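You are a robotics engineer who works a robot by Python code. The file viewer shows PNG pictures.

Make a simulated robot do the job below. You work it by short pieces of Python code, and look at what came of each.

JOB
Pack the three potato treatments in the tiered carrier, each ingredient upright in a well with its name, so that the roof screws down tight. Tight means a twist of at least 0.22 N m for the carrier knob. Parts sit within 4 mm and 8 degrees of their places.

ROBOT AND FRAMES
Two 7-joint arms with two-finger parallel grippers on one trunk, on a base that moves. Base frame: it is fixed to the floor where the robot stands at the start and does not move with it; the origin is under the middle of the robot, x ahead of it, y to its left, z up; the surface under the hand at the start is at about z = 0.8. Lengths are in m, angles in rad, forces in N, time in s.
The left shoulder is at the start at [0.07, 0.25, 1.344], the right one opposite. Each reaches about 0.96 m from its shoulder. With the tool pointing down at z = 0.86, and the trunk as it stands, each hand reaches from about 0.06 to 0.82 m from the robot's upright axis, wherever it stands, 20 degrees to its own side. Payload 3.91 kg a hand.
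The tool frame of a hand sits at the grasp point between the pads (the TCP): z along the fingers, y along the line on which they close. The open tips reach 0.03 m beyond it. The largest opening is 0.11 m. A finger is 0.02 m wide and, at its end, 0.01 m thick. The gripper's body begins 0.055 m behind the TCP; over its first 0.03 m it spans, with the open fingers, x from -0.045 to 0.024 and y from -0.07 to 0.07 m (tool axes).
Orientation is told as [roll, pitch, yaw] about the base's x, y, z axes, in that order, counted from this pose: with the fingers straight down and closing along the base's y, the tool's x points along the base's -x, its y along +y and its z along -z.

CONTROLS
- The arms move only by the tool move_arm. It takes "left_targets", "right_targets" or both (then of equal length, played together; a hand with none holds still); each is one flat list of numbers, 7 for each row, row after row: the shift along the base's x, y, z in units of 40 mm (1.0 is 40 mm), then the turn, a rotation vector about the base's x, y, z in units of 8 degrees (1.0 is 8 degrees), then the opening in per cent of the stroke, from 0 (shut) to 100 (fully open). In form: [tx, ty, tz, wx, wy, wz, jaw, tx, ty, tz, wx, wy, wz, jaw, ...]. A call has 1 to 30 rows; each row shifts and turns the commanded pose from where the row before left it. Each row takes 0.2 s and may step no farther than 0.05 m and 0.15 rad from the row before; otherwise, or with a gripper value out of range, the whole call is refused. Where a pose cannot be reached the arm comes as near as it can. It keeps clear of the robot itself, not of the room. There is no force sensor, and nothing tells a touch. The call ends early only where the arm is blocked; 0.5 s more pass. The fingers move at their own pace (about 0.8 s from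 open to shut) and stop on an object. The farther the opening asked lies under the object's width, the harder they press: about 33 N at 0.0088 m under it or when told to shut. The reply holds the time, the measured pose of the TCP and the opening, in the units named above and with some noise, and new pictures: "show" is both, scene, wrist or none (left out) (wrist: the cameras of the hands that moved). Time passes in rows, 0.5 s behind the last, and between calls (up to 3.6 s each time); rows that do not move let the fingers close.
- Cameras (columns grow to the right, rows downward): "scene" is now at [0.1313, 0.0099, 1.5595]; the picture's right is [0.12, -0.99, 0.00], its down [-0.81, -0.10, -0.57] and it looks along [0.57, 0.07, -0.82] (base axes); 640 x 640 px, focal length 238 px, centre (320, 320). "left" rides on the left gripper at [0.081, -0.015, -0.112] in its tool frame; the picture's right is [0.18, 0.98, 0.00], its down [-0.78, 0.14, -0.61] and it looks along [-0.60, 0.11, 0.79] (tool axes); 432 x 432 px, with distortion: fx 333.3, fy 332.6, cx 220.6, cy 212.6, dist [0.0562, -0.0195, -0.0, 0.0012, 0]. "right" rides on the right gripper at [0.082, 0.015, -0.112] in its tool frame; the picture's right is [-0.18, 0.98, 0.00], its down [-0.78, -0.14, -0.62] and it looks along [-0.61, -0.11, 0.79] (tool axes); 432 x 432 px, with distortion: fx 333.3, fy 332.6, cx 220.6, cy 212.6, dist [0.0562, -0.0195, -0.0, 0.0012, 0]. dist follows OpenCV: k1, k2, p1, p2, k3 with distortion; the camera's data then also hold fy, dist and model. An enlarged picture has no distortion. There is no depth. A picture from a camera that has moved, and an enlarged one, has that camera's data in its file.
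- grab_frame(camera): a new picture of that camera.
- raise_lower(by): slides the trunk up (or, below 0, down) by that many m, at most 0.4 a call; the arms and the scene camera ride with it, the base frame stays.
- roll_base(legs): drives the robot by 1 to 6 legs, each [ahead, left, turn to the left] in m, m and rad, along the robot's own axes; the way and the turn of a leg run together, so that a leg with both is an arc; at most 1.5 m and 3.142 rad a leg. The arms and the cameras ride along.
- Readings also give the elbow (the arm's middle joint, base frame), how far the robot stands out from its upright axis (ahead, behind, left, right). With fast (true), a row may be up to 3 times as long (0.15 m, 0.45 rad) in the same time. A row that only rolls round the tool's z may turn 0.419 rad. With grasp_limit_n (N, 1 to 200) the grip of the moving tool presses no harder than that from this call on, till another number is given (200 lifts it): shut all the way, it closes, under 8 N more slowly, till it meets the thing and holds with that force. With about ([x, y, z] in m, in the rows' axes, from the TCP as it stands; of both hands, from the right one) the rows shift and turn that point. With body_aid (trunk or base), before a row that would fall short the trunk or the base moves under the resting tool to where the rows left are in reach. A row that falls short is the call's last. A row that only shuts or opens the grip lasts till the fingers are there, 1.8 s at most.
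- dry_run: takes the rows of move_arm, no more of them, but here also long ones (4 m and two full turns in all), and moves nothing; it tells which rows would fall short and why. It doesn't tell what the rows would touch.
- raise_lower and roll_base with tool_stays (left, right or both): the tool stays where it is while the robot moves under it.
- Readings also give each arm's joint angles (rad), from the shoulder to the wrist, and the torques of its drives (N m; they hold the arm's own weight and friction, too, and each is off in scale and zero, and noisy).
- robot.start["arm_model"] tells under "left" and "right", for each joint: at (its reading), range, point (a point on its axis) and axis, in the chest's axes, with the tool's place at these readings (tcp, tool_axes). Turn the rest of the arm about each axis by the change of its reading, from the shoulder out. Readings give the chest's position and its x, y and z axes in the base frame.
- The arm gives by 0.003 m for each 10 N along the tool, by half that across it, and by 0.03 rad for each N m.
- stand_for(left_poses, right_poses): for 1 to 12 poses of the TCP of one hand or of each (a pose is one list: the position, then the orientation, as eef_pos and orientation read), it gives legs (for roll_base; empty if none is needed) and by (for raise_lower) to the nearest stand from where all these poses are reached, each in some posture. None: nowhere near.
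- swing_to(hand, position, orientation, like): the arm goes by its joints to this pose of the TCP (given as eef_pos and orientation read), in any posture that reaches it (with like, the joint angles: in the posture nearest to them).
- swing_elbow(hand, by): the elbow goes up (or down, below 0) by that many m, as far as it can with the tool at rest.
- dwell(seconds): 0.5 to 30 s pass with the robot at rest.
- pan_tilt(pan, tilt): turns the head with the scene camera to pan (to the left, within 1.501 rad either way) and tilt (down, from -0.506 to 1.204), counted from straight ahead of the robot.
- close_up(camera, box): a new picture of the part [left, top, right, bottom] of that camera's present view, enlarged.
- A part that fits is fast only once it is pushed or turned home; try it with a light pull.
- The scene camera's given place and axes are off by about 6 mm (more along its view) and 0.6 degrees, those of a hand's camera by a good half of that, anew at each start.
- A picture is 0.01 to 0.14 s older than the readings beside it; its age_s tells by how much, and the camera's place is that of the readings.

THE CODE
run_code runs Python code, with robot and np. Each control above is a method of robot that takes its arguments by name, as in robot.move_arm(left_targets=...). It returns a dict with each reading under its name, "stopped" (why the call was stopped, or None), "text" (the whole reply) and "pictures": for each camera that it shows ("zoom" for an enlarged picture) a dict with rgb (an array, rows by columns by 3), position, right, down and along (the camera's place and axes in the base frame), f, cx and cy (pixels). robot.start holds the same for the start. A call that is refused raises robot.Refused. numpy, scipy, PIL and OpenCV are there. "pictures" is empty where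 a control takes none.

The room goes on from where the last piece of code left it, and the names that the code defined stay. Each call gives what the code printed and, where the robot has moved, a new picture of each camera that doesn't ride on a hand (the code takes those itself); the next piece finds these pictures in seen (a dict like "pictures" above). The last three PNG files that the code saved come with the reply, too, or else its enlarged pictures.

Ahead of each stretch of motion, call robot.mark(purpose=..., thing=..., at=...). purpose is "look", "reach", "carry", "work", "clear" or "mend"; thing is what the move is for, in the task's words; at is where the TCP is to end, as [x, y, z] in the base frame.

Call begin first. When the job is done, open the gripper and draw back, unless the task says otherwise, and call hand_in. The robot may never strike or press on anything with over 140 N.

Request:
begin()

```text
The code runs in /workdir/runs/start0.
time: 0.0
left_eef_pos: [0.5751, 0.3509, 1.0595]
left_orientation: [0.002, -0.001, 0.0]
left_gripper_width: 0.11
left_joint angles: [0.688, 0.789, -0.557, 1.777, 1.025, -1.93, 0.574]
left_joint torques: [18.89, 5.54, 4.74, 5.32, 0.06, -0.07, -0.06]
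left_elbow: [0.2667, 0.5265, 1.1332]
right_eef_pos: [0.6362, -0.2178, 1.1081]
right_orientation: [-0.001, 0.001, 0.0]
right_gripper_width: 0.1099
right_joint angles: [0.956, 0.51, -0.742, 1.609, 0.998, -2.014, 0.738]
right_joint torques: [24.98, 3.15, 7.27, 4.03, -0.08, -0.14, -0.1]
right_elbow: [0.3671, -0.4323, 1.1504]
trunk travel left (down, up): [-0.779, 0.161]
robot x, y, heading: [-0.002, 0.0018, -0.002]
stands out: [0.693, 0.29, 0.614, 0.52]
chest position: [0.006, -0.0006, 1.3449]
chest axes: [[1.0, 0.0, -0.004], [0.0, 1.0, -0.0005], [0.004, 0.0005, 1.0]]
head pan, tilt: [0.12, 0.956]
at 0 s; pictures: scene
```

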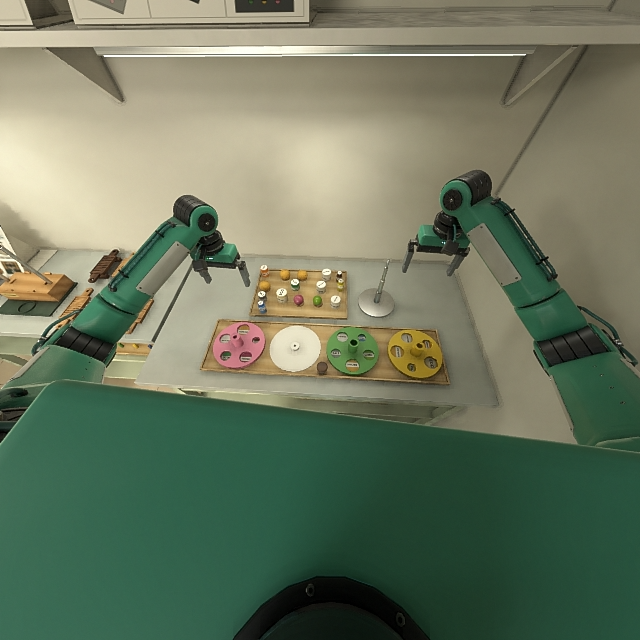

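```python
from PIL import Image
print(robot.start.keys())
print(robot.start['arm_model'])
def sv(p,name):
    Image.fromarray(p['rgb']).save(name)
def cu(cam,box,name):
    r=robot.close_up(camera=cam,box=box); p=r['pictures']['zoom']; sv(p,name); return p
pA=cu('scene',[240,245,360,330],'a.png')
pB=cu('scene',[195,305,335,390],'b.png')
pC=cu('scene',[315,305,455,390],'c.png')
print({k:(v if k!='rgb' else v.shape) for k,v in pA.items()})
```

```text
dict_keys(['stopped', 'text', 'time', 'left_eef_pos', 'left_orientation', 'left_gripper_width', 'left_joint angles', 'left_joint torques', 'left_elbow', 'right_eef_pos', 'right_orientation', 'right_gripper_width', 'right_joint angles', 'right_joint torques', 'right_elbow', 'trunk travel left (down, up)', 'robot x, y, heading', 'stands out', 'chest position', 'chest axes', 'head pan, tilt', 'pictures', 'arm_model'])
{'left': {'at': [0.68696, 0.78819, -0.55711, 1.77605, 1.02503, -1.93086, 0.57474], 'range': [[-1.15192, 2.96706], [-0.40143, 2.56563], [-2.56563, 2.56563], [0.03491, 2.51327], [-2.86234, 2.86234], [-2.00713, 2.00713], [-3.00197, 3.00197]], 'point': [[0.0646, 0.1737, 0.0007], [0.0646, 0.2493, 0.0007], [0.1186, 0.3345, -0.0645], [0.2622, 0.5256, -0.2115], [0.3674, 0.4776, -0.1788], [0.5643, 0.3494, -0.0889], [0.5647, 0.3494, -0.1439]], 'axis': [[0.0, -1.0, -0.0005], [0.7706, -0.0003, 0.6373], [-0.4494, -0.7093, 0.5431], [-0.024, -0.5981, -0.801], [-0.7827, 0.5098, -0.3572], [-0.5441, -0.839, -0.0052], [-0.0072, -0.0016, 1.0]], 'slides': [False, False, False, False, False, False, False], 'tcp': [0.5656, 0.3496, -0.2789], 'tool_axes': [[-1.0, 0.0007, -0.0072], [0.0007, 1.0, 0.0016], [0.0072, 0.0016, -1.0]]}, 'right': {'at': [0.95609, 0.50964, -0.74211, 1.60937, 0.99815, -2.01463, 0.73897], 'range': [[-1.15192, 2.96706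], [-0.40143, 2.56563], [-2.56563, 2.56563], [0.03491, 2.51327], [-2.86234, 2.86234], [-2.00713, 2.00713], [-3.00197, 3.00197]], 'point': [[0.0646, -0.1751, 0.0005], [0.0646, -0.2507, 0.0005], [0.1505, -0.3092, -0.0596], [0.3646, -0.4339, -0.1916], [0.4581, -0.3712, -0.1498], [0.6253, -0.2182, -0.0406], [0.6257, -0.2182, -0.0956]], 'axis': [[0.0, -1.0, -0.0005], [-0.5734, 0.0004, -0.8192], [0.7151, -0.4876, -0.5008], [0.0929, -0.6438, 0.7595], [0.6646, 0.6081, 0.4341], [0.6735, -0.7392, 0.0045], [0.0069, 0.0003, -1.0]], 'slides': [False, False, False, False, False, False, False], 'tcp': [0.6266, -0.2181, -0.2306], 'tool_axes': [[-1.0, 0.0, -0.0069], [0.0, 1.0, 0.0003], [0.0069, 0.0003, -1.0]]}}
{'position': array([0.1313, 0.0099, 1.5595]), 'right': array([ 0.1207, -0.9927,  0.    ]), 'down': array([-0.8138, -0.0989, -0.5727]), 'along': array([ 0.5685,  0.0691, -0.8198]), 'f': 1270.2, 'cx': 426.7, 'cy': 493.3, 'age_s': 0.036, 'rgb': (640, 640, 3)}
at 0 s; pictures: a.png, b.png, c.png
```

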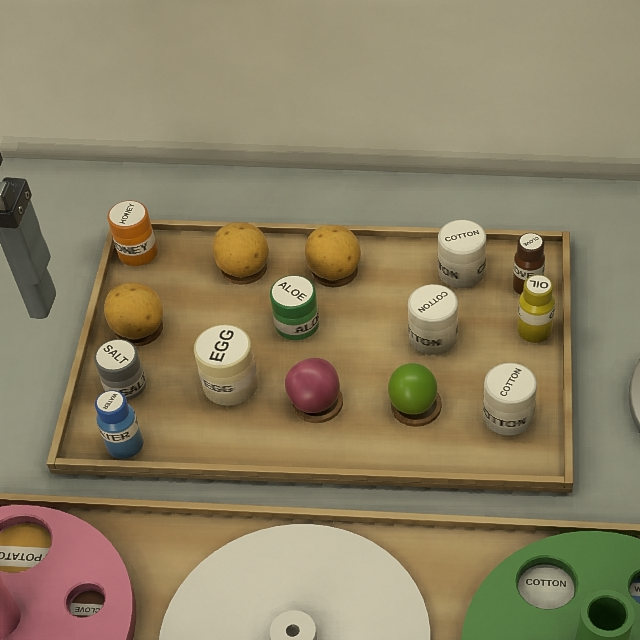

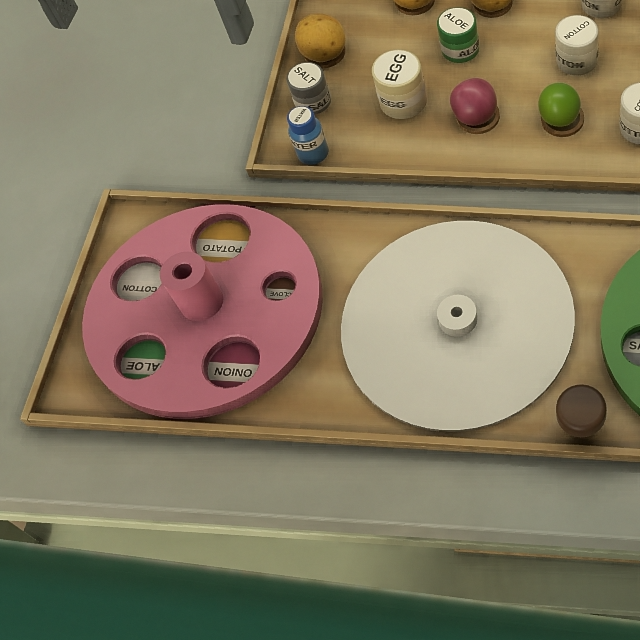

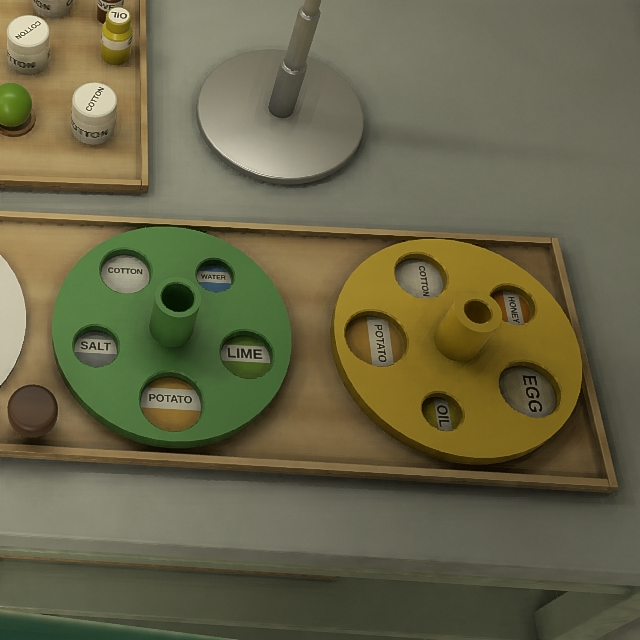

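```python
pD=cu('scene',[345,250,415,320],'a.png')
pE=cu('scene',[205,312,275,382],'b.png')
pF=cu('scene',[265,315,335,385],'c.png')
```

```text
at 0 s; pictures: a.png, b.png, c.png
```

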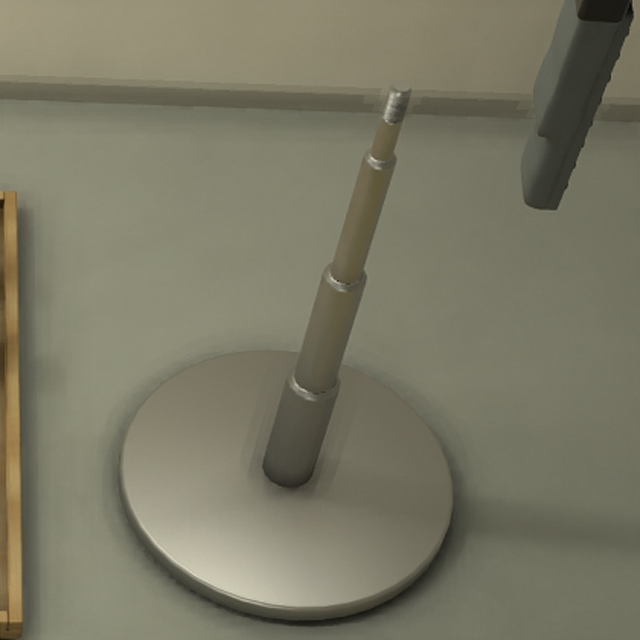

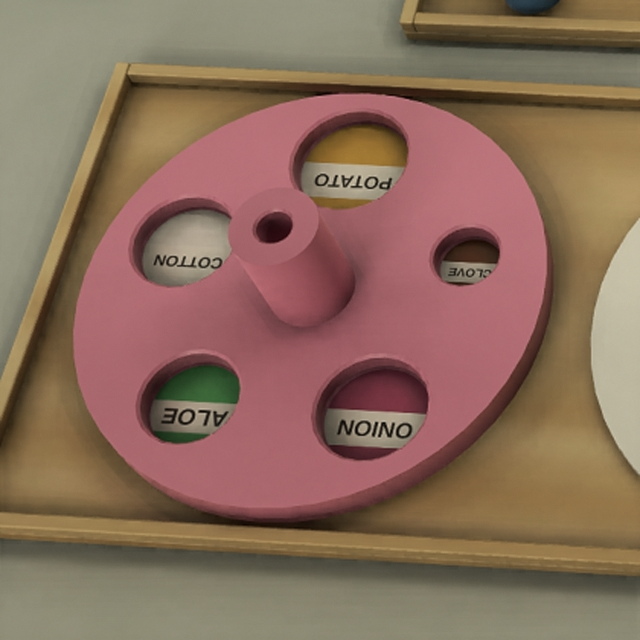

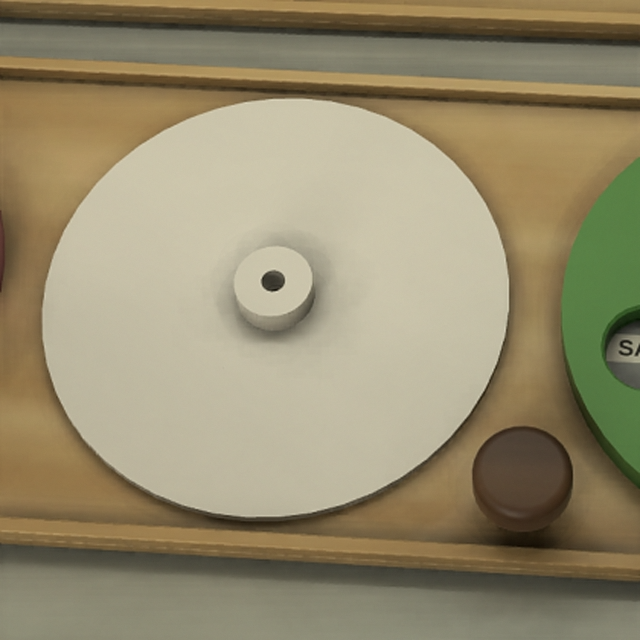

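```python
pG=cu('scene',[320,318,385,383],'a.png')
pH=cu('scene',[382,320,447,385],'b.png')
pI=cu('scene',[130,200,510,420],'c.png')
```

```text
at 0 s; pictures: a.png, b.png, c.png
```

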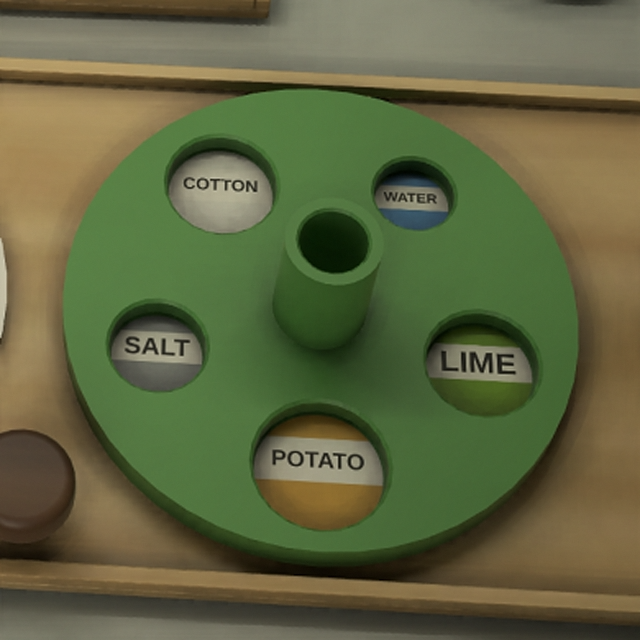

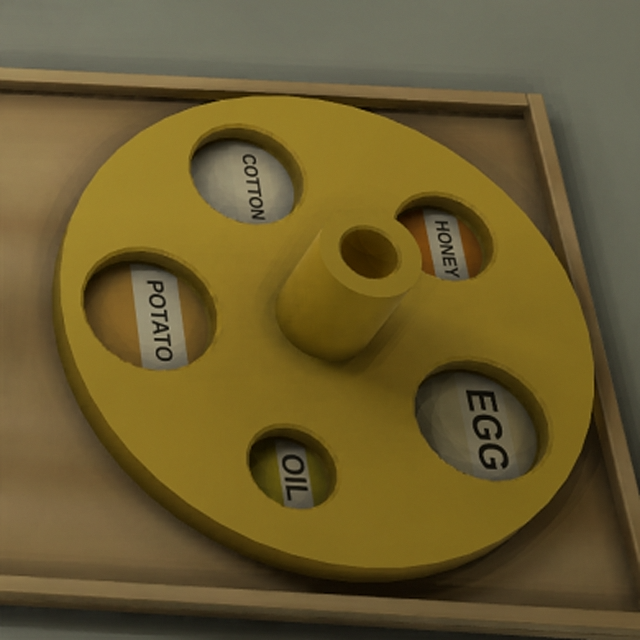

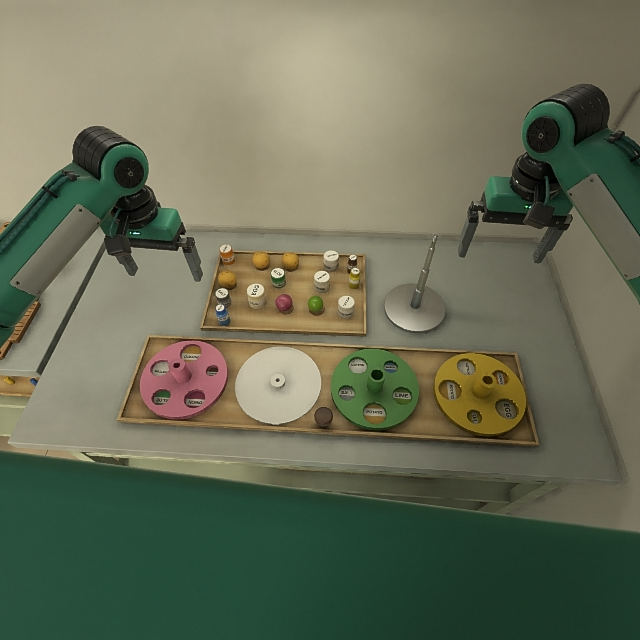

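```python
L0=robot.grab_frame(camera='left')['pictures']['left']; sv(L0,'a.png')
R0=robot.grab_frame(camera='right')['pictures']['right']; sv(R0,'b.png')
S0=robot.grab_frame(camera='scene')['pictures']['scene']
for p in (L0,R0,S0): print({k:(v if k!='rgb' else v.shape) for k,v in p.items()})
```

```text
{'position': array([0.4919, 0.334 , 1.1737]), 'right': array([-1.777e-01,  9.841e-01,  4.000e-04]), 'down': array([0.7761, 0.1399, 0.6149]), 'along': array([ 0.605 ,  0.1096, -0.7886]), 'f': 333.3, 'cx': 220.6, 'cy': 212.6, 'fy': 332.6, 'dist': array([ 0.0562, -0.0195, -0.    ,  0.0012,  0.    ]), 'model': 'radial', 'age_s': 0.04, 'rgb': (432, 432, 3)}
{'position': array([ 0.5552, -0.2011,  1.2201]), 'right': array([ 0.1775,  0.9841, -0.0017]), 'down': array([ 0.7759, -0.1389,  0.6153]), 'along': array([ 0.6053, -0.1105, -0.7883]), 'f': 333.3, 'cx': 220.6, 'cy': 212.6, 'fy': 332.6, 'dist': array([ 0.0562, -0.0195, -0.    ,  0.0012,  0.    ]), 'model': 'radial', 'age_s': 0.023, 'rgb': (432, 432, 3)}
{'position': array([0.1313, 0.0099, 1.5595]), 'right': array([ 0.1207, -0.9927,  0.    ]), 'down': array([-0.8138, -0.0989, -0.5727]), 'along': array([ 0.5685,  0.0691, -0.8198]), 'f': 238.2, 'cx': 320.0, 'cy': 320.0, 'age_s': 0.036, 'rgb': (640, 640, 3)}
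at 0 s; pictures: a.png, b.png
```

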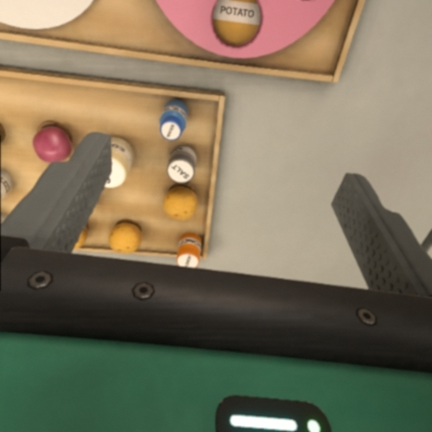

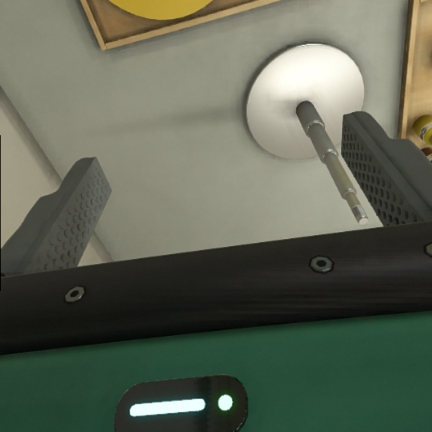

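```python
L1=cu('left',[90,60,290,260+10],'a.png')
R1=cu('right',[230,35,430,235],'b.png')
L2=cu('left',[150,0,370,120],'c.png')
for p in (L1,R1,L2): print({k:(v if k!='rgb' else v.shape) for k,v in p.items()})
```

```text
{'position': array([0.4919, 0.334 , 1.1737]), 'right': array([-1.777e-01,  9.841e-01,  4.000e-04]), 'down': array([0.7761, 0.1399, 0.6149]), 'along': array([ 0.605 ,  0.1096, -0.7886]), 'f': 690.0, 'cx': 278.6, 'cy': 313.0, 'age_s': 0.04, 'rgb': (432, 432, 3)}
{'position': array([ 0.5552, -0.2011,  1.2201]), 'right': array([ 0.1775,  0.9841, -0.0017]), 'down': array([ 0.7759, -0.1389,  0.6153]), 'along': array([ 0.6053, -0.1105, -0.7883]), 'f': 727.4, 'cx': -17.9, 'cy': 383.0, 'age_s': 0.023, 'rgb': (432, 432, 3)}
{'position': array([0.4919, 0.334 , 1.1737]), 'right': array([-1.777e-01,  9.841e-01,  4.000e-04]), 'down': array([0.7761, 0.1399, 0.6149]), 'along': array([ 0.605 ,  0.1096, -0.7886]), 'f': 662.5, 'cx': 139.5, 'cy': 429.8, 'age_s': 0.04, 'rgb': (432, 432, 3)}
at 0 s; pictures: a.png, b.png, c.png
```

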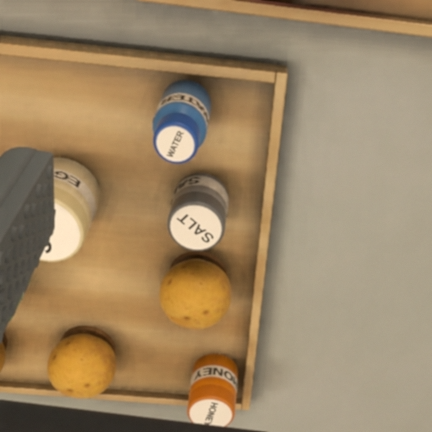

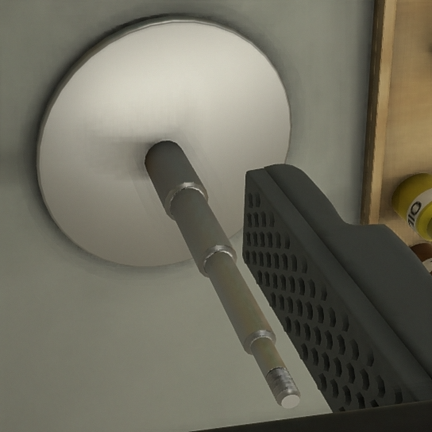

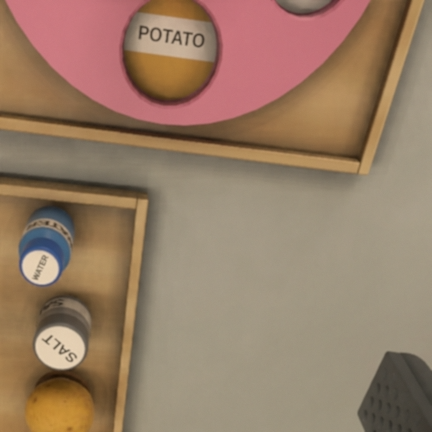

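```python
import cv2
from scipy.optimize import least_squares
from scipy.spatial.transform import Rotation as Rot
np.set_printoptions(precision=4,suppress=True,linewidth=150)
def camR(p):
    M=np.array([p['right'],p['down'],p['along']],float)
    U,_,Vt=np.linalg.svd(M); return U@Vt
def ray(p,u,v):
    if 'dist' in p and p.get('dist') is not None:
        K=np.array([[p['f'],0,p['cx']],[0,p.get('fy',p['f']),p['cy']],[0,0,1.]])
        x,y=cv2.undistortPoints(np.array([[[u,v]]],float),K,np.array(p['dist'],float))[0,0]
    else:
        x=(u-p['cx'])/p['f']; y=(v-p['cy'])/p['f']
    d=camR(p).T@np.array([x,y,1.]); return np.array(p['position'],float),d/np.linalg.norm(d)
def proj(p,X):
    X=np.atleast_2d(X); c=(X-np.array(p['position']))@camR(p).T
    x=c[:,0]/c[:,2]; y=c[:,1]/c[:,2]
    if 'dist' in p and p.get('dist') is not None:
        k1,k2,p1,p2,k3=p['dist']; r2=x*x+y*y; s=1+k1*r2+k2*r2*r2+k3*r2**3
        x,y=x*s+2*p1*x*y+p2*(r2+2*x*x), y*s+p1*(r2+2*y*y)+2*p2*x*y
    return np.c_[p['f']*x+p['cx'],p.get('fy',p['f'])*y+p['cy']]
def onz(p,u,v,z):
    o,d=ray(p,u,v); return o+d*(z-o[2])/d[2]
def tri(obs):
    A=np.zeros((3,3));b=np.zeros(3);rs=[]
    for p,u,v in obs:
        o,d=ray(p,u,v); M=np.eye(3)-np.outer(d,d); A+=M;b+=M@o; rs.append((o,M))
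    X=np.linalg.solve(A,b)
    return X,[round(float(np.linalg.norm(M@(X-o))),4) for o,M in rs]
print('post tip',tri([(pD,400,89),(R1,290.5,401)]))
print('post base',tri([(pD,288,468),(R1,164,160)]))
print('water',tri([(pA,110,402),(L1,176,144)]))
print('salt',tri([(pA,116,355),(L1,196,227)]))
print('honey',tri([(pA,127,213),(L1,211,415)]))
print('potato',tri([(pA,133,311),(L1,195,293)]))
print('potato',tri([(pA,240,250),(L1,82,365)]))
print('tray corner',tri([(pA,48,466),(L1,287,70)]))
print('tray2 corner',tri([(pE,118,64),(L2,368,172)]))
print('pink pot well',tri([(pE,350,159),(L2,171,49)]))
```

```text
post tip (array([ 0.7124, -0.133 ,  1.0616]), [0.0107, 0.0107])
post base (array([ 0.704 , -0.1336,  0.8807]), [0.0074, 0.0074])
water (array([0.6511, 0.3038, 0.8625]), [0.0133, 0.0133])
salt (array([0.7112, 0.3188, 0.8398]), [0.0137, 0.0137])
honey (array([0.881 , 0.3519, 0.8212]), [0.0115, 0.0115])
potato (array([0.7747, 0.3245, 0.8179]), [0.0135, 0.0135])
potato (array([0.8567, 0.2536, 0.8127]), [0.0126, 0.0126])
tray corner (array([0.6153, 0.3494, 0.8311]), [0.0142, 0.0142])
tray2 corner (array([0.5693, 0.4417, 0.8653]), [0.0115, 0.0115])
pink pot well (array([0.5437, 0.3457, 0.8463]), [0.0133, 0.0133])
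at 0 s; pictures: none, as the robot has not moved
```

```python
from PIL import ImageDraw
gL=cu('scene',[185,228,255,298],'a.png')
gR=cu('scene',[398,213,472,287],'b.png')
def toolR(o): # orientation -> rotation matrix (cols tool axes)
    return Rot.from_euler('xyz',o).as_matrix()@np.diag([-1.,1,-1])
st=robot.start
def fingerpts(pos,o,w):
    R=toolR(o); out=[]
    for s in (1,-1):
        for x in (0.01,-0.01):
            for y in (w/2,w/2+0.01):
                out.append(np.array(pos)+R@np.array([x,s*y,0.03]))
    return np.array(out)
def draw(p,X,name,col='red',r=2,scale=1):
    im=Image.fromarray(p['rgb']).resize((p['rgb'].shape[1]*scale,p['rgb'].shape[0]*scale),Image.LANCZOS); d=ImageDraw.Draw(im)
    for u,v in proj(p,X):
        u=(u+.5)*scale-.5; v=(v+.5)*scale-.5
        d.ellipse([u-r,v-r,u+r,v+r],outline=col)
    im.save(name)
draw(gL,fingerpts(st['left_eef_pos'],st['left_orientation'],0.11),'a.png')
draw(gR,fingerpts(st['right_eef_pos'],st['right_orientation'],0.11),'b.png')
draw(L0,fingerpts(st['left_eef_pos'],st['left_orientation'],0.11),'c.png',scale=2)
```

```text
at 0 s; pictures: a.png, b.png, c.png
```

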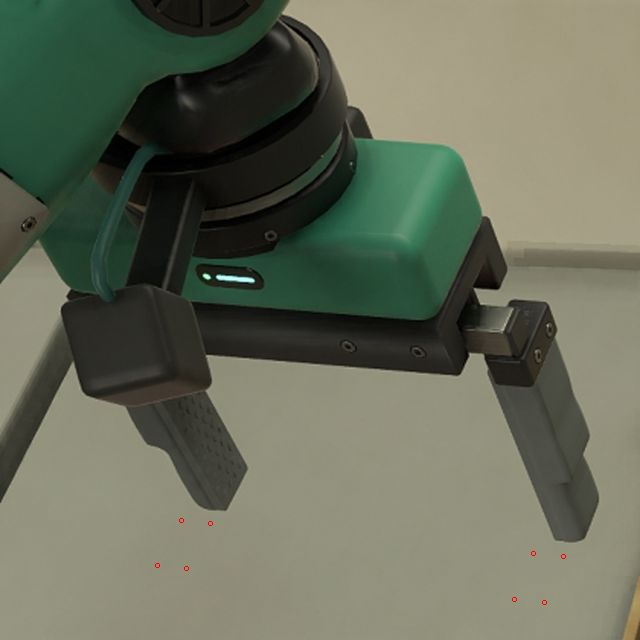

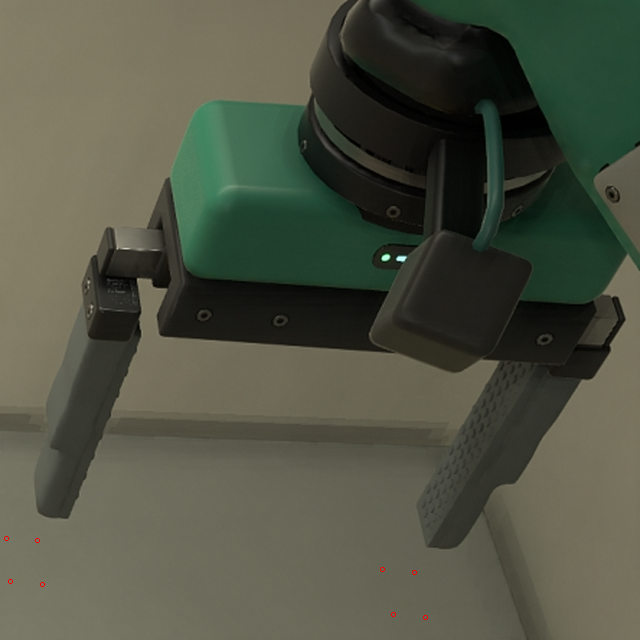

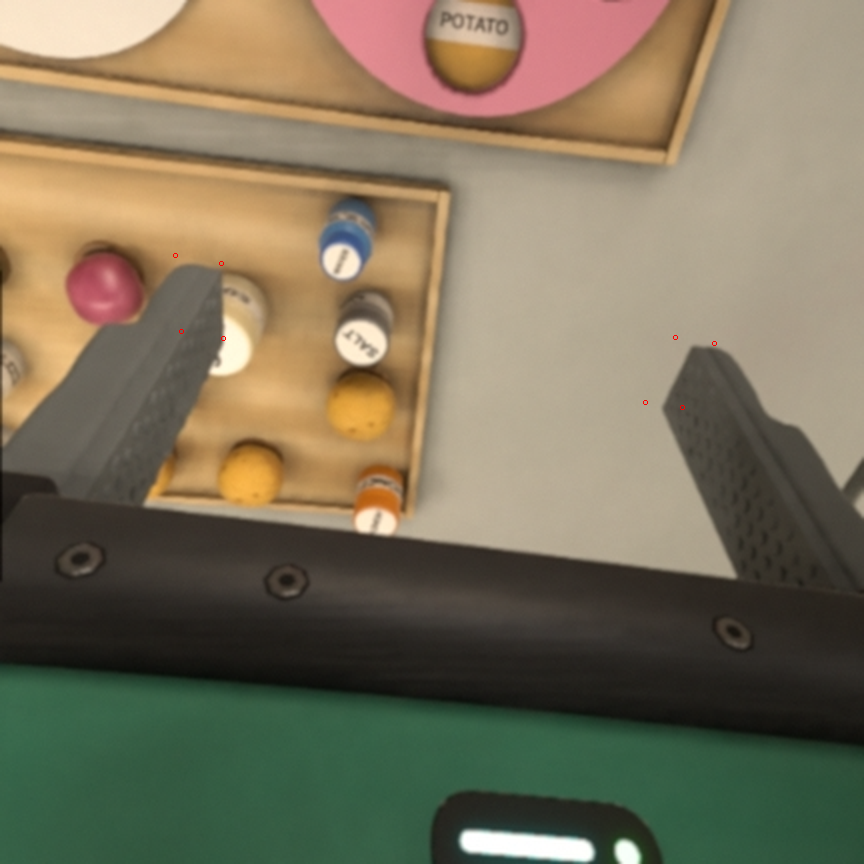

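```python
def grid(ps,name,n=2,size=None):
    ims=[Image.fromarray(p['rgb']) for p in ps]
    w,h=ims[0].size
    G=Image.new('RGB',(w*n,h*((len(ims)+n-1)//n)))
    for i,im in enumerate(ims): G.paste(im,((i%n)*w,(i//n)*h))
    G.save(name)
def cz(cam,box): return robot.close_up(camera=cam,box=box)['pictures']['zoom']
La=cz('left',[60,115,140,195]); Lb=cz('left',[310,155,390,235]); Ra=cz('right',[50,140,130,220]); Rb=cz('right',[315,95,395,175])
grid([La,Lb,Ra,Rb],'a.png')
Lc=cz('left',[20,220,170,370]); Ld=cz('left',[280,240,430,390]); Rc=cz('right',[20,220,170,370]); Rd=cz('right',[282,190,432,340])
grid([Lc,Ld,Rc,Rd],'b.png')
Sa=cz('scene',[190,255,230,295]); Sb=cz('scene',[220,255,260,295]); Sc=cz('scene',[395,240,435,280]); Sd=cz('scene',[435,240,475,280])
grid([Sa,Sb,Sc,Sd],'c.png')
```

```text
at 0 s; pictures: a.png, b.png, c.png
```

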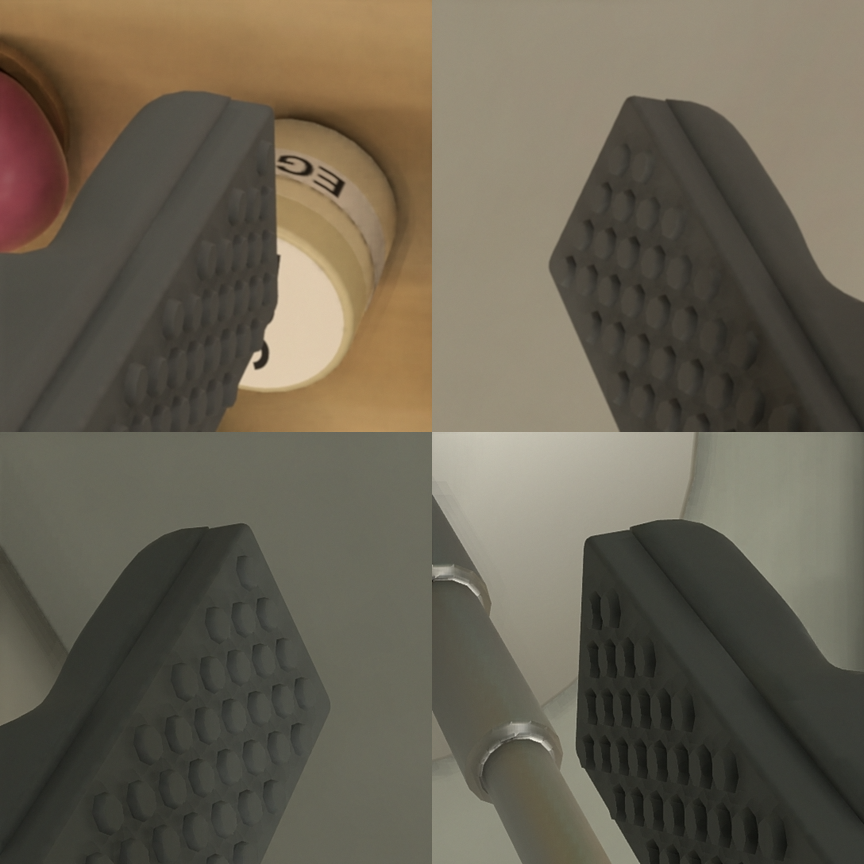

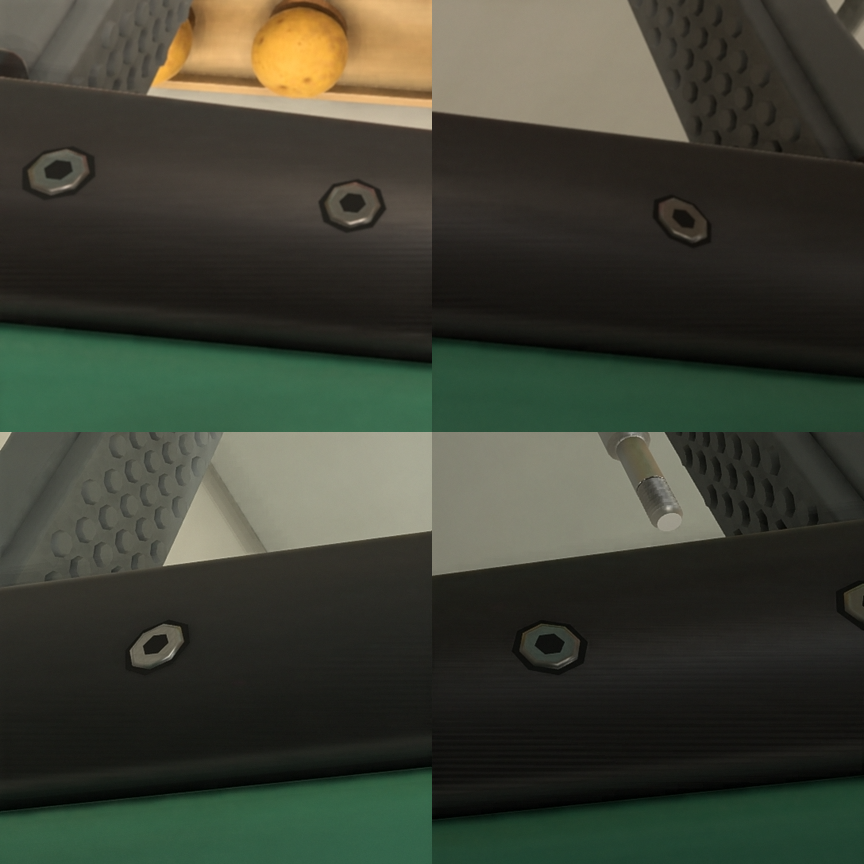

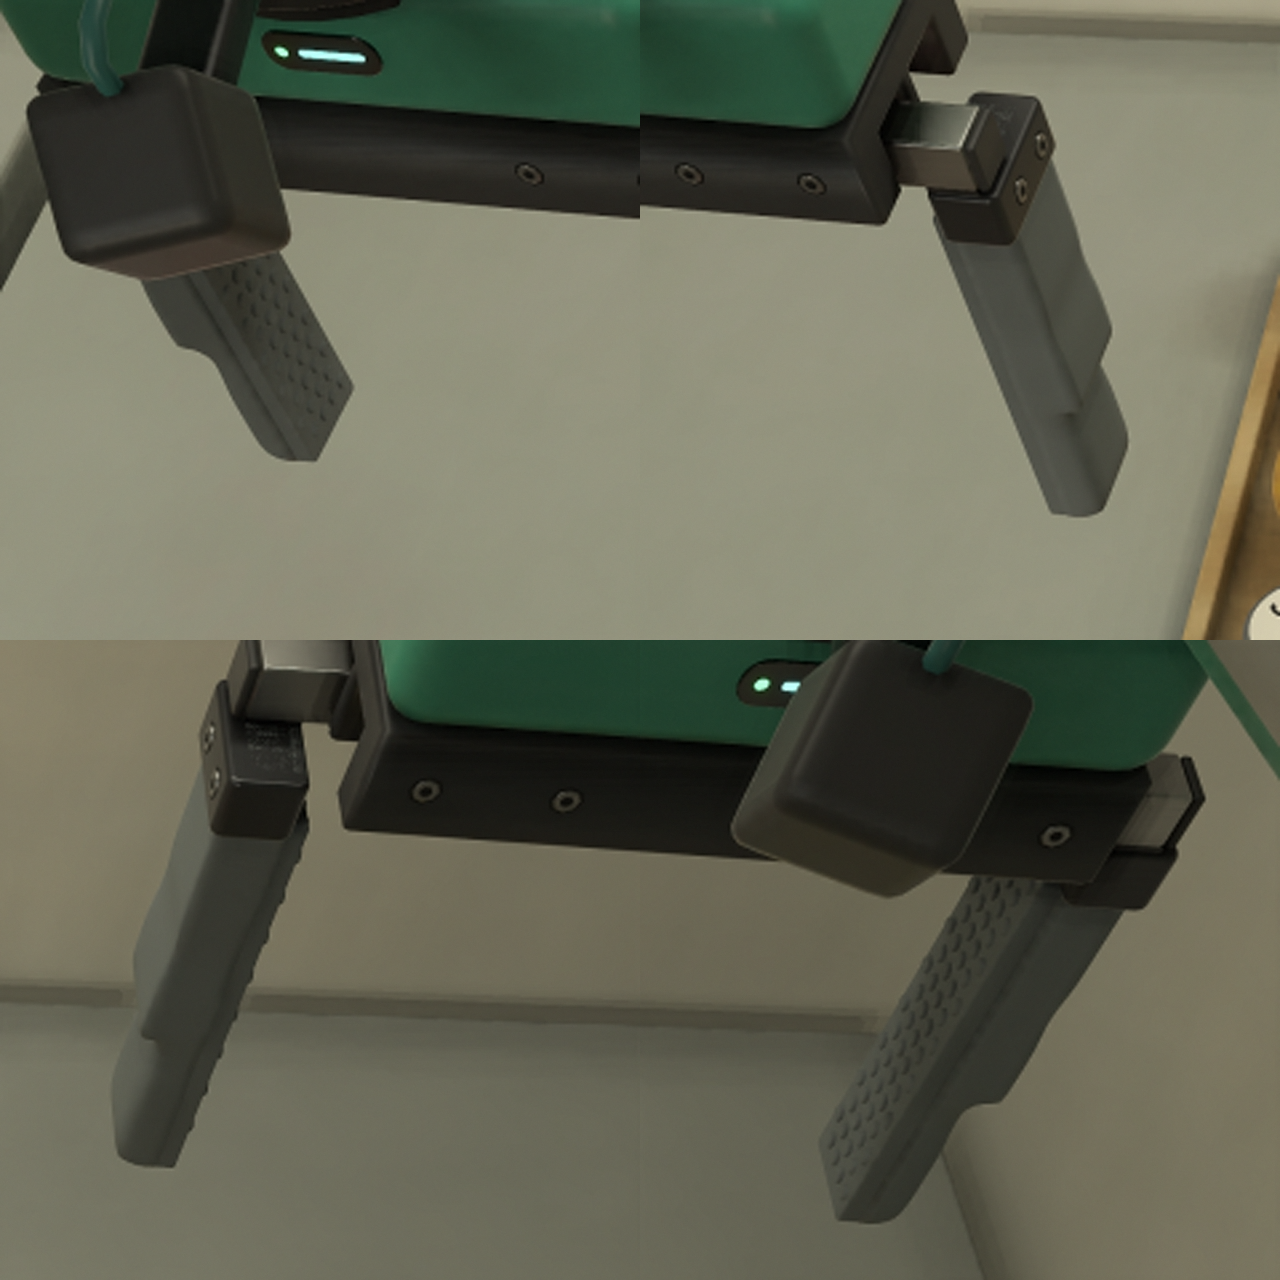

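```python
for i in range(4):
    r=robot.grab_frame(camera='left')
    print(r.keys() if i==0 else '', r.get('left_eef_pos'), r.get('left_orientation'), r['pictures']['left']['position'],r['pictures']['left']['along'])
print(r['text'])
import inspect
print([m for m in dir(robot) if not m.startswith('_')])
d=robot.dry_run(left_targets=[0,0,-1,0,0,0,100])
print(d)
```

```text
dict_keys(['stopped', 'text', 'taken', 'pictures']) None None [0.4919 0.334  1.1737] [ 0.605   0.1096 -0.7886]
 None None [0.4919 0.334  1.1737] [ 0.605   0.1096 -0.7886]
 None None [0.4919 0.334  1.1737] [ 0.605   0.1096 -0.7886]
 None None [0.4919 0.334  1.1737] [ 0.605   0.1096 -0.7886]
taken
['Refused', 'start']
{'stopped': None, 'text': 'every row is in reach', 'every row is in reach': '', 'pictures': {}}
at 0 s; pictures: scene
```

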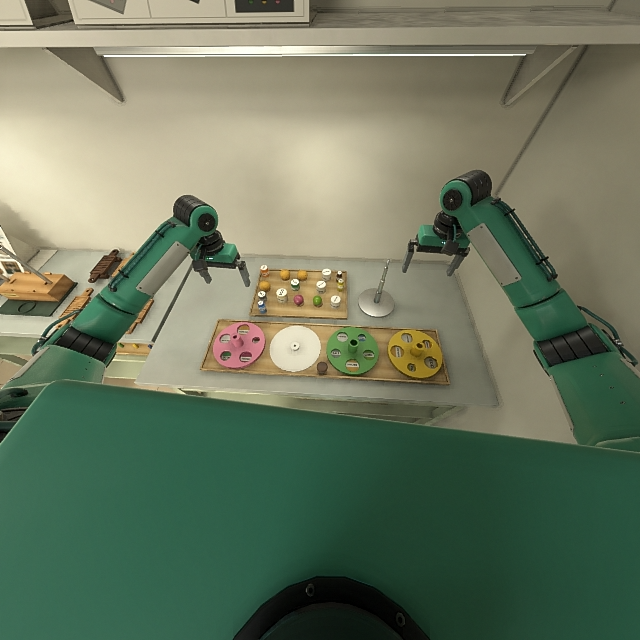

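```python
def corr(p,dr,dt):
    # correction in the camera's own frame
    q=dict(p); Rm=camR(p); Rn=Rot.from_rotvec(dr).as_matrix()@Rm
    q['right'],q['down'],q['along']=Rn; q['position']=np.array(p['position'])+Rm.T@np.array(dt); return q
TL=(np.array(st['left_eef_pos']),toolR(st['left_orientation'])); TR=(np.array(st['right_eef_pos']),toolR(st['right_orientation']))
world=[[(pD,'s',400,89),(R1,'r',290.5,401)],
 [(pA,'s',110,402),(L1,'l',176,144),(L2,'l',41,267)],
 [(pA,'s',116,355),(L1,'l',196,227),(L2,'l',60,347)],
 [(pA,'s',127,213),(L1,'l',211,415)],
 [(pA,'s',133,311),(L1,'l',195,293)],
 [(pA,'s',240,250),(L1,'l',82,365)],
 [(pA,'s',48,464),(L1,'l',288,72),(L2,'l',148,199)],
 [(pE,'s',118,64),(L2,'l',368,173)],
 [(pE,'s',350,159),(L2,'l',171,49)],
]
def res(x,show=False):
    C={'s':x[0:6],'l':x[6:12],'r':x[12:18]}; tz,hw,ow=x[18:21]; sc=x[21:26]; dT={'l':x[26:29],'r':x[29:32]}
    W=x[32:].reshape(-1,3); r=[]
    def ob(p,c,X,u,v,s):
        e=proj(corr(p,C[c][:3],C[c][3:]),X)[0]-[u,v]; r.extend(e/s)
        if show: print(c,np.round(e,1))
    def T(h,v):
        t=TL if h=='l' else TR; return t[0]+dT[h]+t[1]@np.array(v)
    F=lambda h,sx,sy:T(h,[sx*hw,sy*ow,tz])
    ob(La,'l',F('l',1,-1),273,103,3); ob(Lb,'l',F('l',1,1),197,95,3); ob(Lb,'l',F('l',-1,1),116,266,3)
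    ob(Ra,'r',F('r',1,-1),247,90,3); ob(Ra,'r',F('r',-1,-1),332,273,3); ob(Rb,'r',F('r',1,1),152,104,3); ob(Rb,'r',F('r',-1,1),144,330,5)
    ob(Sa,'s',F('l',1,1),317,462,2); ob(Sa,'s',F('l',-1,1),354,387,2); ob(Sb,'s',F('l',1,-1),411,514,2); ob(Sc,'s',F('r',1,1),175,528,2); ob(Sd,'s',F('r',1,-1),197,581,2); ob(Sd,'s',F('r',-1,-1),178,503,2)
    sx,sz,y1,y2,y3=sc
    ob(Lc,'l',T('l',[sx,-y1,sz]),58,170,2); ob(Lc,'l',T('l',[sx,-y2,sz]),352,203,2); ob(Ld,'l',T('l',[sx,y3,sz]),251,218,2)
    ob(Rc,'r',T('r',[sx,-y3,sz]),156,212,2); ob(Rd,'r',T('r',[sx,y2,sz]),117,212,2)
    ob(Sb,'s',T('l',[sx,-y1,sz]),171,184,1.5); ob(Sb,'s',T('l',[sx,-y2,sz]),49,174,1.5)
    ob(Sc,'s',T('r',[sx,y1,sz]),426,151,1.5); ob(Sc,'s',T('r',[sx,y2,sz]),566,161,1.5); ob(Sd,'s',T('r',[sx,-y3,sz]),415,196,1.5)
    for X,o in zip(W,world):
        for p,c,u,v in o: ob(p,c,X,u,v,1.2)
    r.extend(x[0:3]/0.0105); r.extend(x[3:6]/np.array([.006,.006,.01]))
    for k in (6,12): r.extend(x[k:k+3]/0.006); r.extend(x[k+3:k+6]/0.0035)
    r.extend([(tz-0.03)/0.003,(hw-0.01)/0.002,(ow-0.055)/0.001]); r.extend(x[26:32]/0.0015)
    return np.array(r)
x0=np.r_[np.zeros(18),0.03,0.01,0.055,0.024,-0.065,0.05,0.03,0.05,np.zeros(6),np.ravel([tri([(p,u,v) for p,c,u,v in o])[0] for o in world])]
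sol=least_squares(res,x0,x_scale=0.01); x=sol.x
res(x,True); print(sol.cost); print(x[:18].reshape(3,6)); print(x[18:32]); print(x[32:].reshape(-1,3))
cov=np.linalg.inv(sol.jac.T@sol.jac); print(np.sqrt(np.diag(cov)))
```

```text
l [-14.6  14.6]
l [-26.6   0.9]
l [-20.9   4.6]
r [23.4 -4.6]
r [15.9 -0. ]
r [-0.9 13.3]
r [-9.4 -2.3]
s [-15.2   4.5]
s [-12.    1.1]
s [-7.2  7.7]
s [-0.2  8.8]
s [21.9 12.7]
s [21.4  5.5]
l [15.7 -8.1]
l [-14.   -6.9]
l [22.4  9.5]
r [-15.7   8.3]
r [ 2.1 -6.9]
s [13.2 -0.7]
s [ 0.1 -2.6]
s [-2.5 -3.4]
s [16.6 -1.5]
s [-34.4  -3.8]
s [-1. -7.]
r [-2.5 -6.5]
s [ 0.5 -1. ]
l [ 0.2 -0.6]
l [ 0.2 -0.1]
s [ 0.6 -1.5]
l [ 0.1 -0.7]
l [ 0.3 -0.4]
s [-0.  -0.6]
l [ 0.  -0.5]
s [ 0.4 -1.5]
l [ 0.3 -1.2]
s [ 0.1 -1. ]
l [ 0.1 -0.8]
s [ 0.8 -0.9]
l [ 0.1 -0. ]
l [ 0.6 -0.6]
s [ 4.4 -1.8]
l [ 5.5 -1.8]
s [ 0. -0.]
l [ 0. -0.]
1096.7481338756984
[[ 0.0253  0.0135  0.0004  0.0019  0.0002  0.0039]
 [-0.0037  0.0499  0.0012  0.0065 -0.0019  0.0054]
 [-0.0078 -0.0605 -0.0068 -0.0107  0.0057 -0.0031]]
[ 0.0301  0.01    0.0562  0.0146 -0.0576  0.0448  0.0216  0.0415  0.0033 -0.0015 -0.0045 -0.0036  0.0024  0.0045]
[[ 0.7204 -0.1245  1.0427]
 [ 0.6367  0.301   0.863 ]
 [ 0.6872  0.3128  0.8518]
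 [ 0.8099  0.3338  0.8695]
 [ 0.7366  0.315   0.8437]
 [ 0.8047  0.248   0.846 ]
 [ 0.61    0.3491  0.8177]
 [ 0.5793  0.4614  0.8123]
 [ 0.5397  0.3485  0.8229]]
[0.0037 0.0015 0.0017 0.0015 0.0026 0.0026 0.0037 0.0026 0.0019 0.0014 0.0015 0.0019 0.0039 0.003  0.0019 0.0014 0.0015 0.0019 0.002  0.0001 0.0002
 0.0005 0.002  0.0003 0.0002 0.0003 0.0012 0.0013 0.0012 0.0012 0.0013 0.0012 0.0018 0.0012 0.0024 0.0018 0.0014 0.0031 0.0022 0.0014 0.0034 0.0035
 0.0017 0.0039 0.0028 0.0015 0.0037 0.003  0.0014 0.0036 0.0019 0.0015 0.0034 0.0019 0.0021 0.0036 0.0016 0.0015 0.0029]
at 0 s; pictures: none, as the robot has not moved
```

```python
def res(x,show=False):
    C={'s':x[0:6],'l':x[6:12],'r':x[12:18]}; tz,hw,ow=x[18:21]; sc=x[21:26]; dT={'l':x[26:29],'r':x[29:32]}
    W=x[32:].reshape(-1,3); r=[]
    def ob(p,c,X,u,v,s):
        e=proj(corr(p,C[c][:3],C[c][3:]),X)[0]-[u,v]; r.extend(e/s)
        if show: print(c,np.round(e,1),end='; ')
    def T(h,v):
        t=TL if h=='l' else TR; return t[0]+dT[h]+t[1]@np.array(v)
    F=lambda h,sx,sy:T(h,[sx*hw,sy*ow,tz])
    ob(La,'l',F('l',1,-1),273,103,3); ob(Lb,'l',F('l',1,1),197,95,3); ob(Lb,'l',F('l',-1,1),116,266,3)
    ob(Ra,'r',F('r',1,-1),247,90,3); ob(Ra,'r',F('r',-1,-1),332,273,3); ob(Rb,'r',F('r',1,1),152,104,3); ob(Rb,'r',F('r',-1,1),144,330,5)
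    ob(Sa,'s',F('l',1,1),317,462,2); ob(Sa,'s',F('l',-1,1),354,387,2); ob(Sb,'s',F('l',1,-1),411,514,2); ob(Sc,'s',F('r',1,1),175,528,2); ob(Sd,'s',F('r',1,-1),197,581,2); ob(Sd,'s',F('r',-1,-1),178,503,2)
    sx,sz,y1,y2,y3=sc
    ob(Lc,'l',T('l',[sx,-y1,sz]),58,170,2); ob(Lc,'l',T('l',[sx,-y2,sz]),352,203,2); ob(Ld,'l',T('l',[sx,y2,sz]),251,218,2)
    ob(Rc,'r',T('r',[sx,-y2,sz]),156,212,2); ob(Rd,'r',T('r',[sx,y2,sz]),117,212,2)
    ob(Sb,'s',T('l',[sx,-y1,sz]),171,184,1.5); ob(Sb,'s',T('l',[sx,-y2,sz]),49,174,1.5)
    ob(Sc,'s',T('r',[sx,y1,sz]),426,151,1.5); ob(Sc,'s',T('r',[sx,y2,sz]),566,161,1.5); ob(Sd,'s',T('r',[sx,-y1,sz]),415,196,1.5)
    for X,o in zip(W,world):
        for p,c,u,v in o: ob(p,c,X,u,v,1.2)
    r.extend(x[0:3]/0.0105); r.extend(x[3:6]/np.array([.006,.006,.01]))
    for k in (6,12): r.extend(x[k:k+3]/0.006); r.extend(x[k+3:k+6]/0.0035)
    r.extend([(tz-0.03)/0.003,(hw-0.01)/0.002,(ow-0.055)/0.001,y3-0.05]); r.extend(x[26:32]/0.0015)
    return np.array(r)
sol=least_squares(res,x0,x_scale=0.01,loss='soft_l1'); x=sol.x
res(x,True); print(sol.cost); print(x[:18].reshape(3,6)); print(x[18:32]); print(x[32:].reshape(-1,3))
cov=np.linalg.inv(sol.jac.T@sol.jac); print(np.sqrt(np.diag(cov)))
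```

```text
l [1.4 0.7]; l [ 0.7 -1. ]; l [ 0.  -1.1]; r [ 0.2 -0.4]; r [-0.2  0.4]; r [0.4 2.2]; r [-0.8 -7.3]; s [-0.5 -0.2]; s [ 1.3 -0.8]; s [-0.1 -0.5]; s [-0.5  1.5]; s [0.4 0.6]; s [ 0.3 -1.8]; l [-0.1 -0.7]; l [-0.1 -0.2]; l [-0.3  1.6]; r [-0.1 -0. ]; r [0.  0.1]; s [-0.1  0.3]; s [0.2 0.2]; s [-0.2  0.3]; s [0.3 0.2]; s [-0.2 -0.5]; s [-0.  -0.2]; r [-0.1 -0.2]; s [ 0.3 -0.5]; l [ 0.1 -0.4]; l [0.1 0.1]; s [-0.   0.1]; l [-0.1 -0.1]; l [0.1 0.1]; s [-0.  -0.1]; l [ 0.  -0.1]; s [ 0. -0.]; l [ 0. -0.]; s [-0.   0.1]; l [-0.   0.1]; s [-0.8  0.7]; l [-0.5  0.5]; l [-0.  -0.1]; s [-0.  0.]; l [-0.  0.]; s [-0.3  0.2]; l [-0.4  0.2]; 8.99258530604063
[[ 0.0175  0.013  -0.0034 -0.0013  0.007  -0.0072]
 [ 0.0035 -0.0011 -0.0004 -0.0023 -0.0011  0.0014]
 [-0.0006  0.0015 -0.0006 -0.0002  0.0054  0.0052]]
[ 0.0278  0.0097  0.0558  0.0236 -0.0664  0.0458  0.0251  0.05   -0.0002  0.0001  0.0003 -0.0003  0.0003  0.0001]
[[ 0.7327 -0.1292  1.0309]
 [ 0.6402  0.3087  0.8594]
 [ 0.6945  0.3226  0.8439]
 [ 0.8308  0.3479  0.8536]
 [ 0.7494  0.3266  0.831 ]
 [ 0.8237  0.2584  0.8297]
 [ 0.6126  0.3587  0.8129]
 [ 0.5782  0.4702  0.814 ]
 [ 0.5396  0.3555  0.8223]]
[0.0045 0.0015 0.0019 0.0015 0.0034 0.0031 0.0044 0.002  0.0022 0.0014 0.0019 0.0024 0.0044 0.002  0.0022 0.0014 0.002  0.0025 0.0027 0.0001 0.0002
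 0.0005 0.0027 0.0002 0.0001 1.     0.0013 0.0014 0.0012 0.0013 0.0014 0.0012 0.002  0.0013 0.0032 0.002  0.0014 0.0037 0.0025 0.0015 0.004  0.0042
 0.0019 0.0048 0.0032 0.0016 0.0045 0.0034 0.0015 0.0044 0.0021 0.0016 0.0044 0.002  0.0022 0.004  0.0018 0.0016 0.0034]
at 0 s; pictures: none, as the robot has not moved
```

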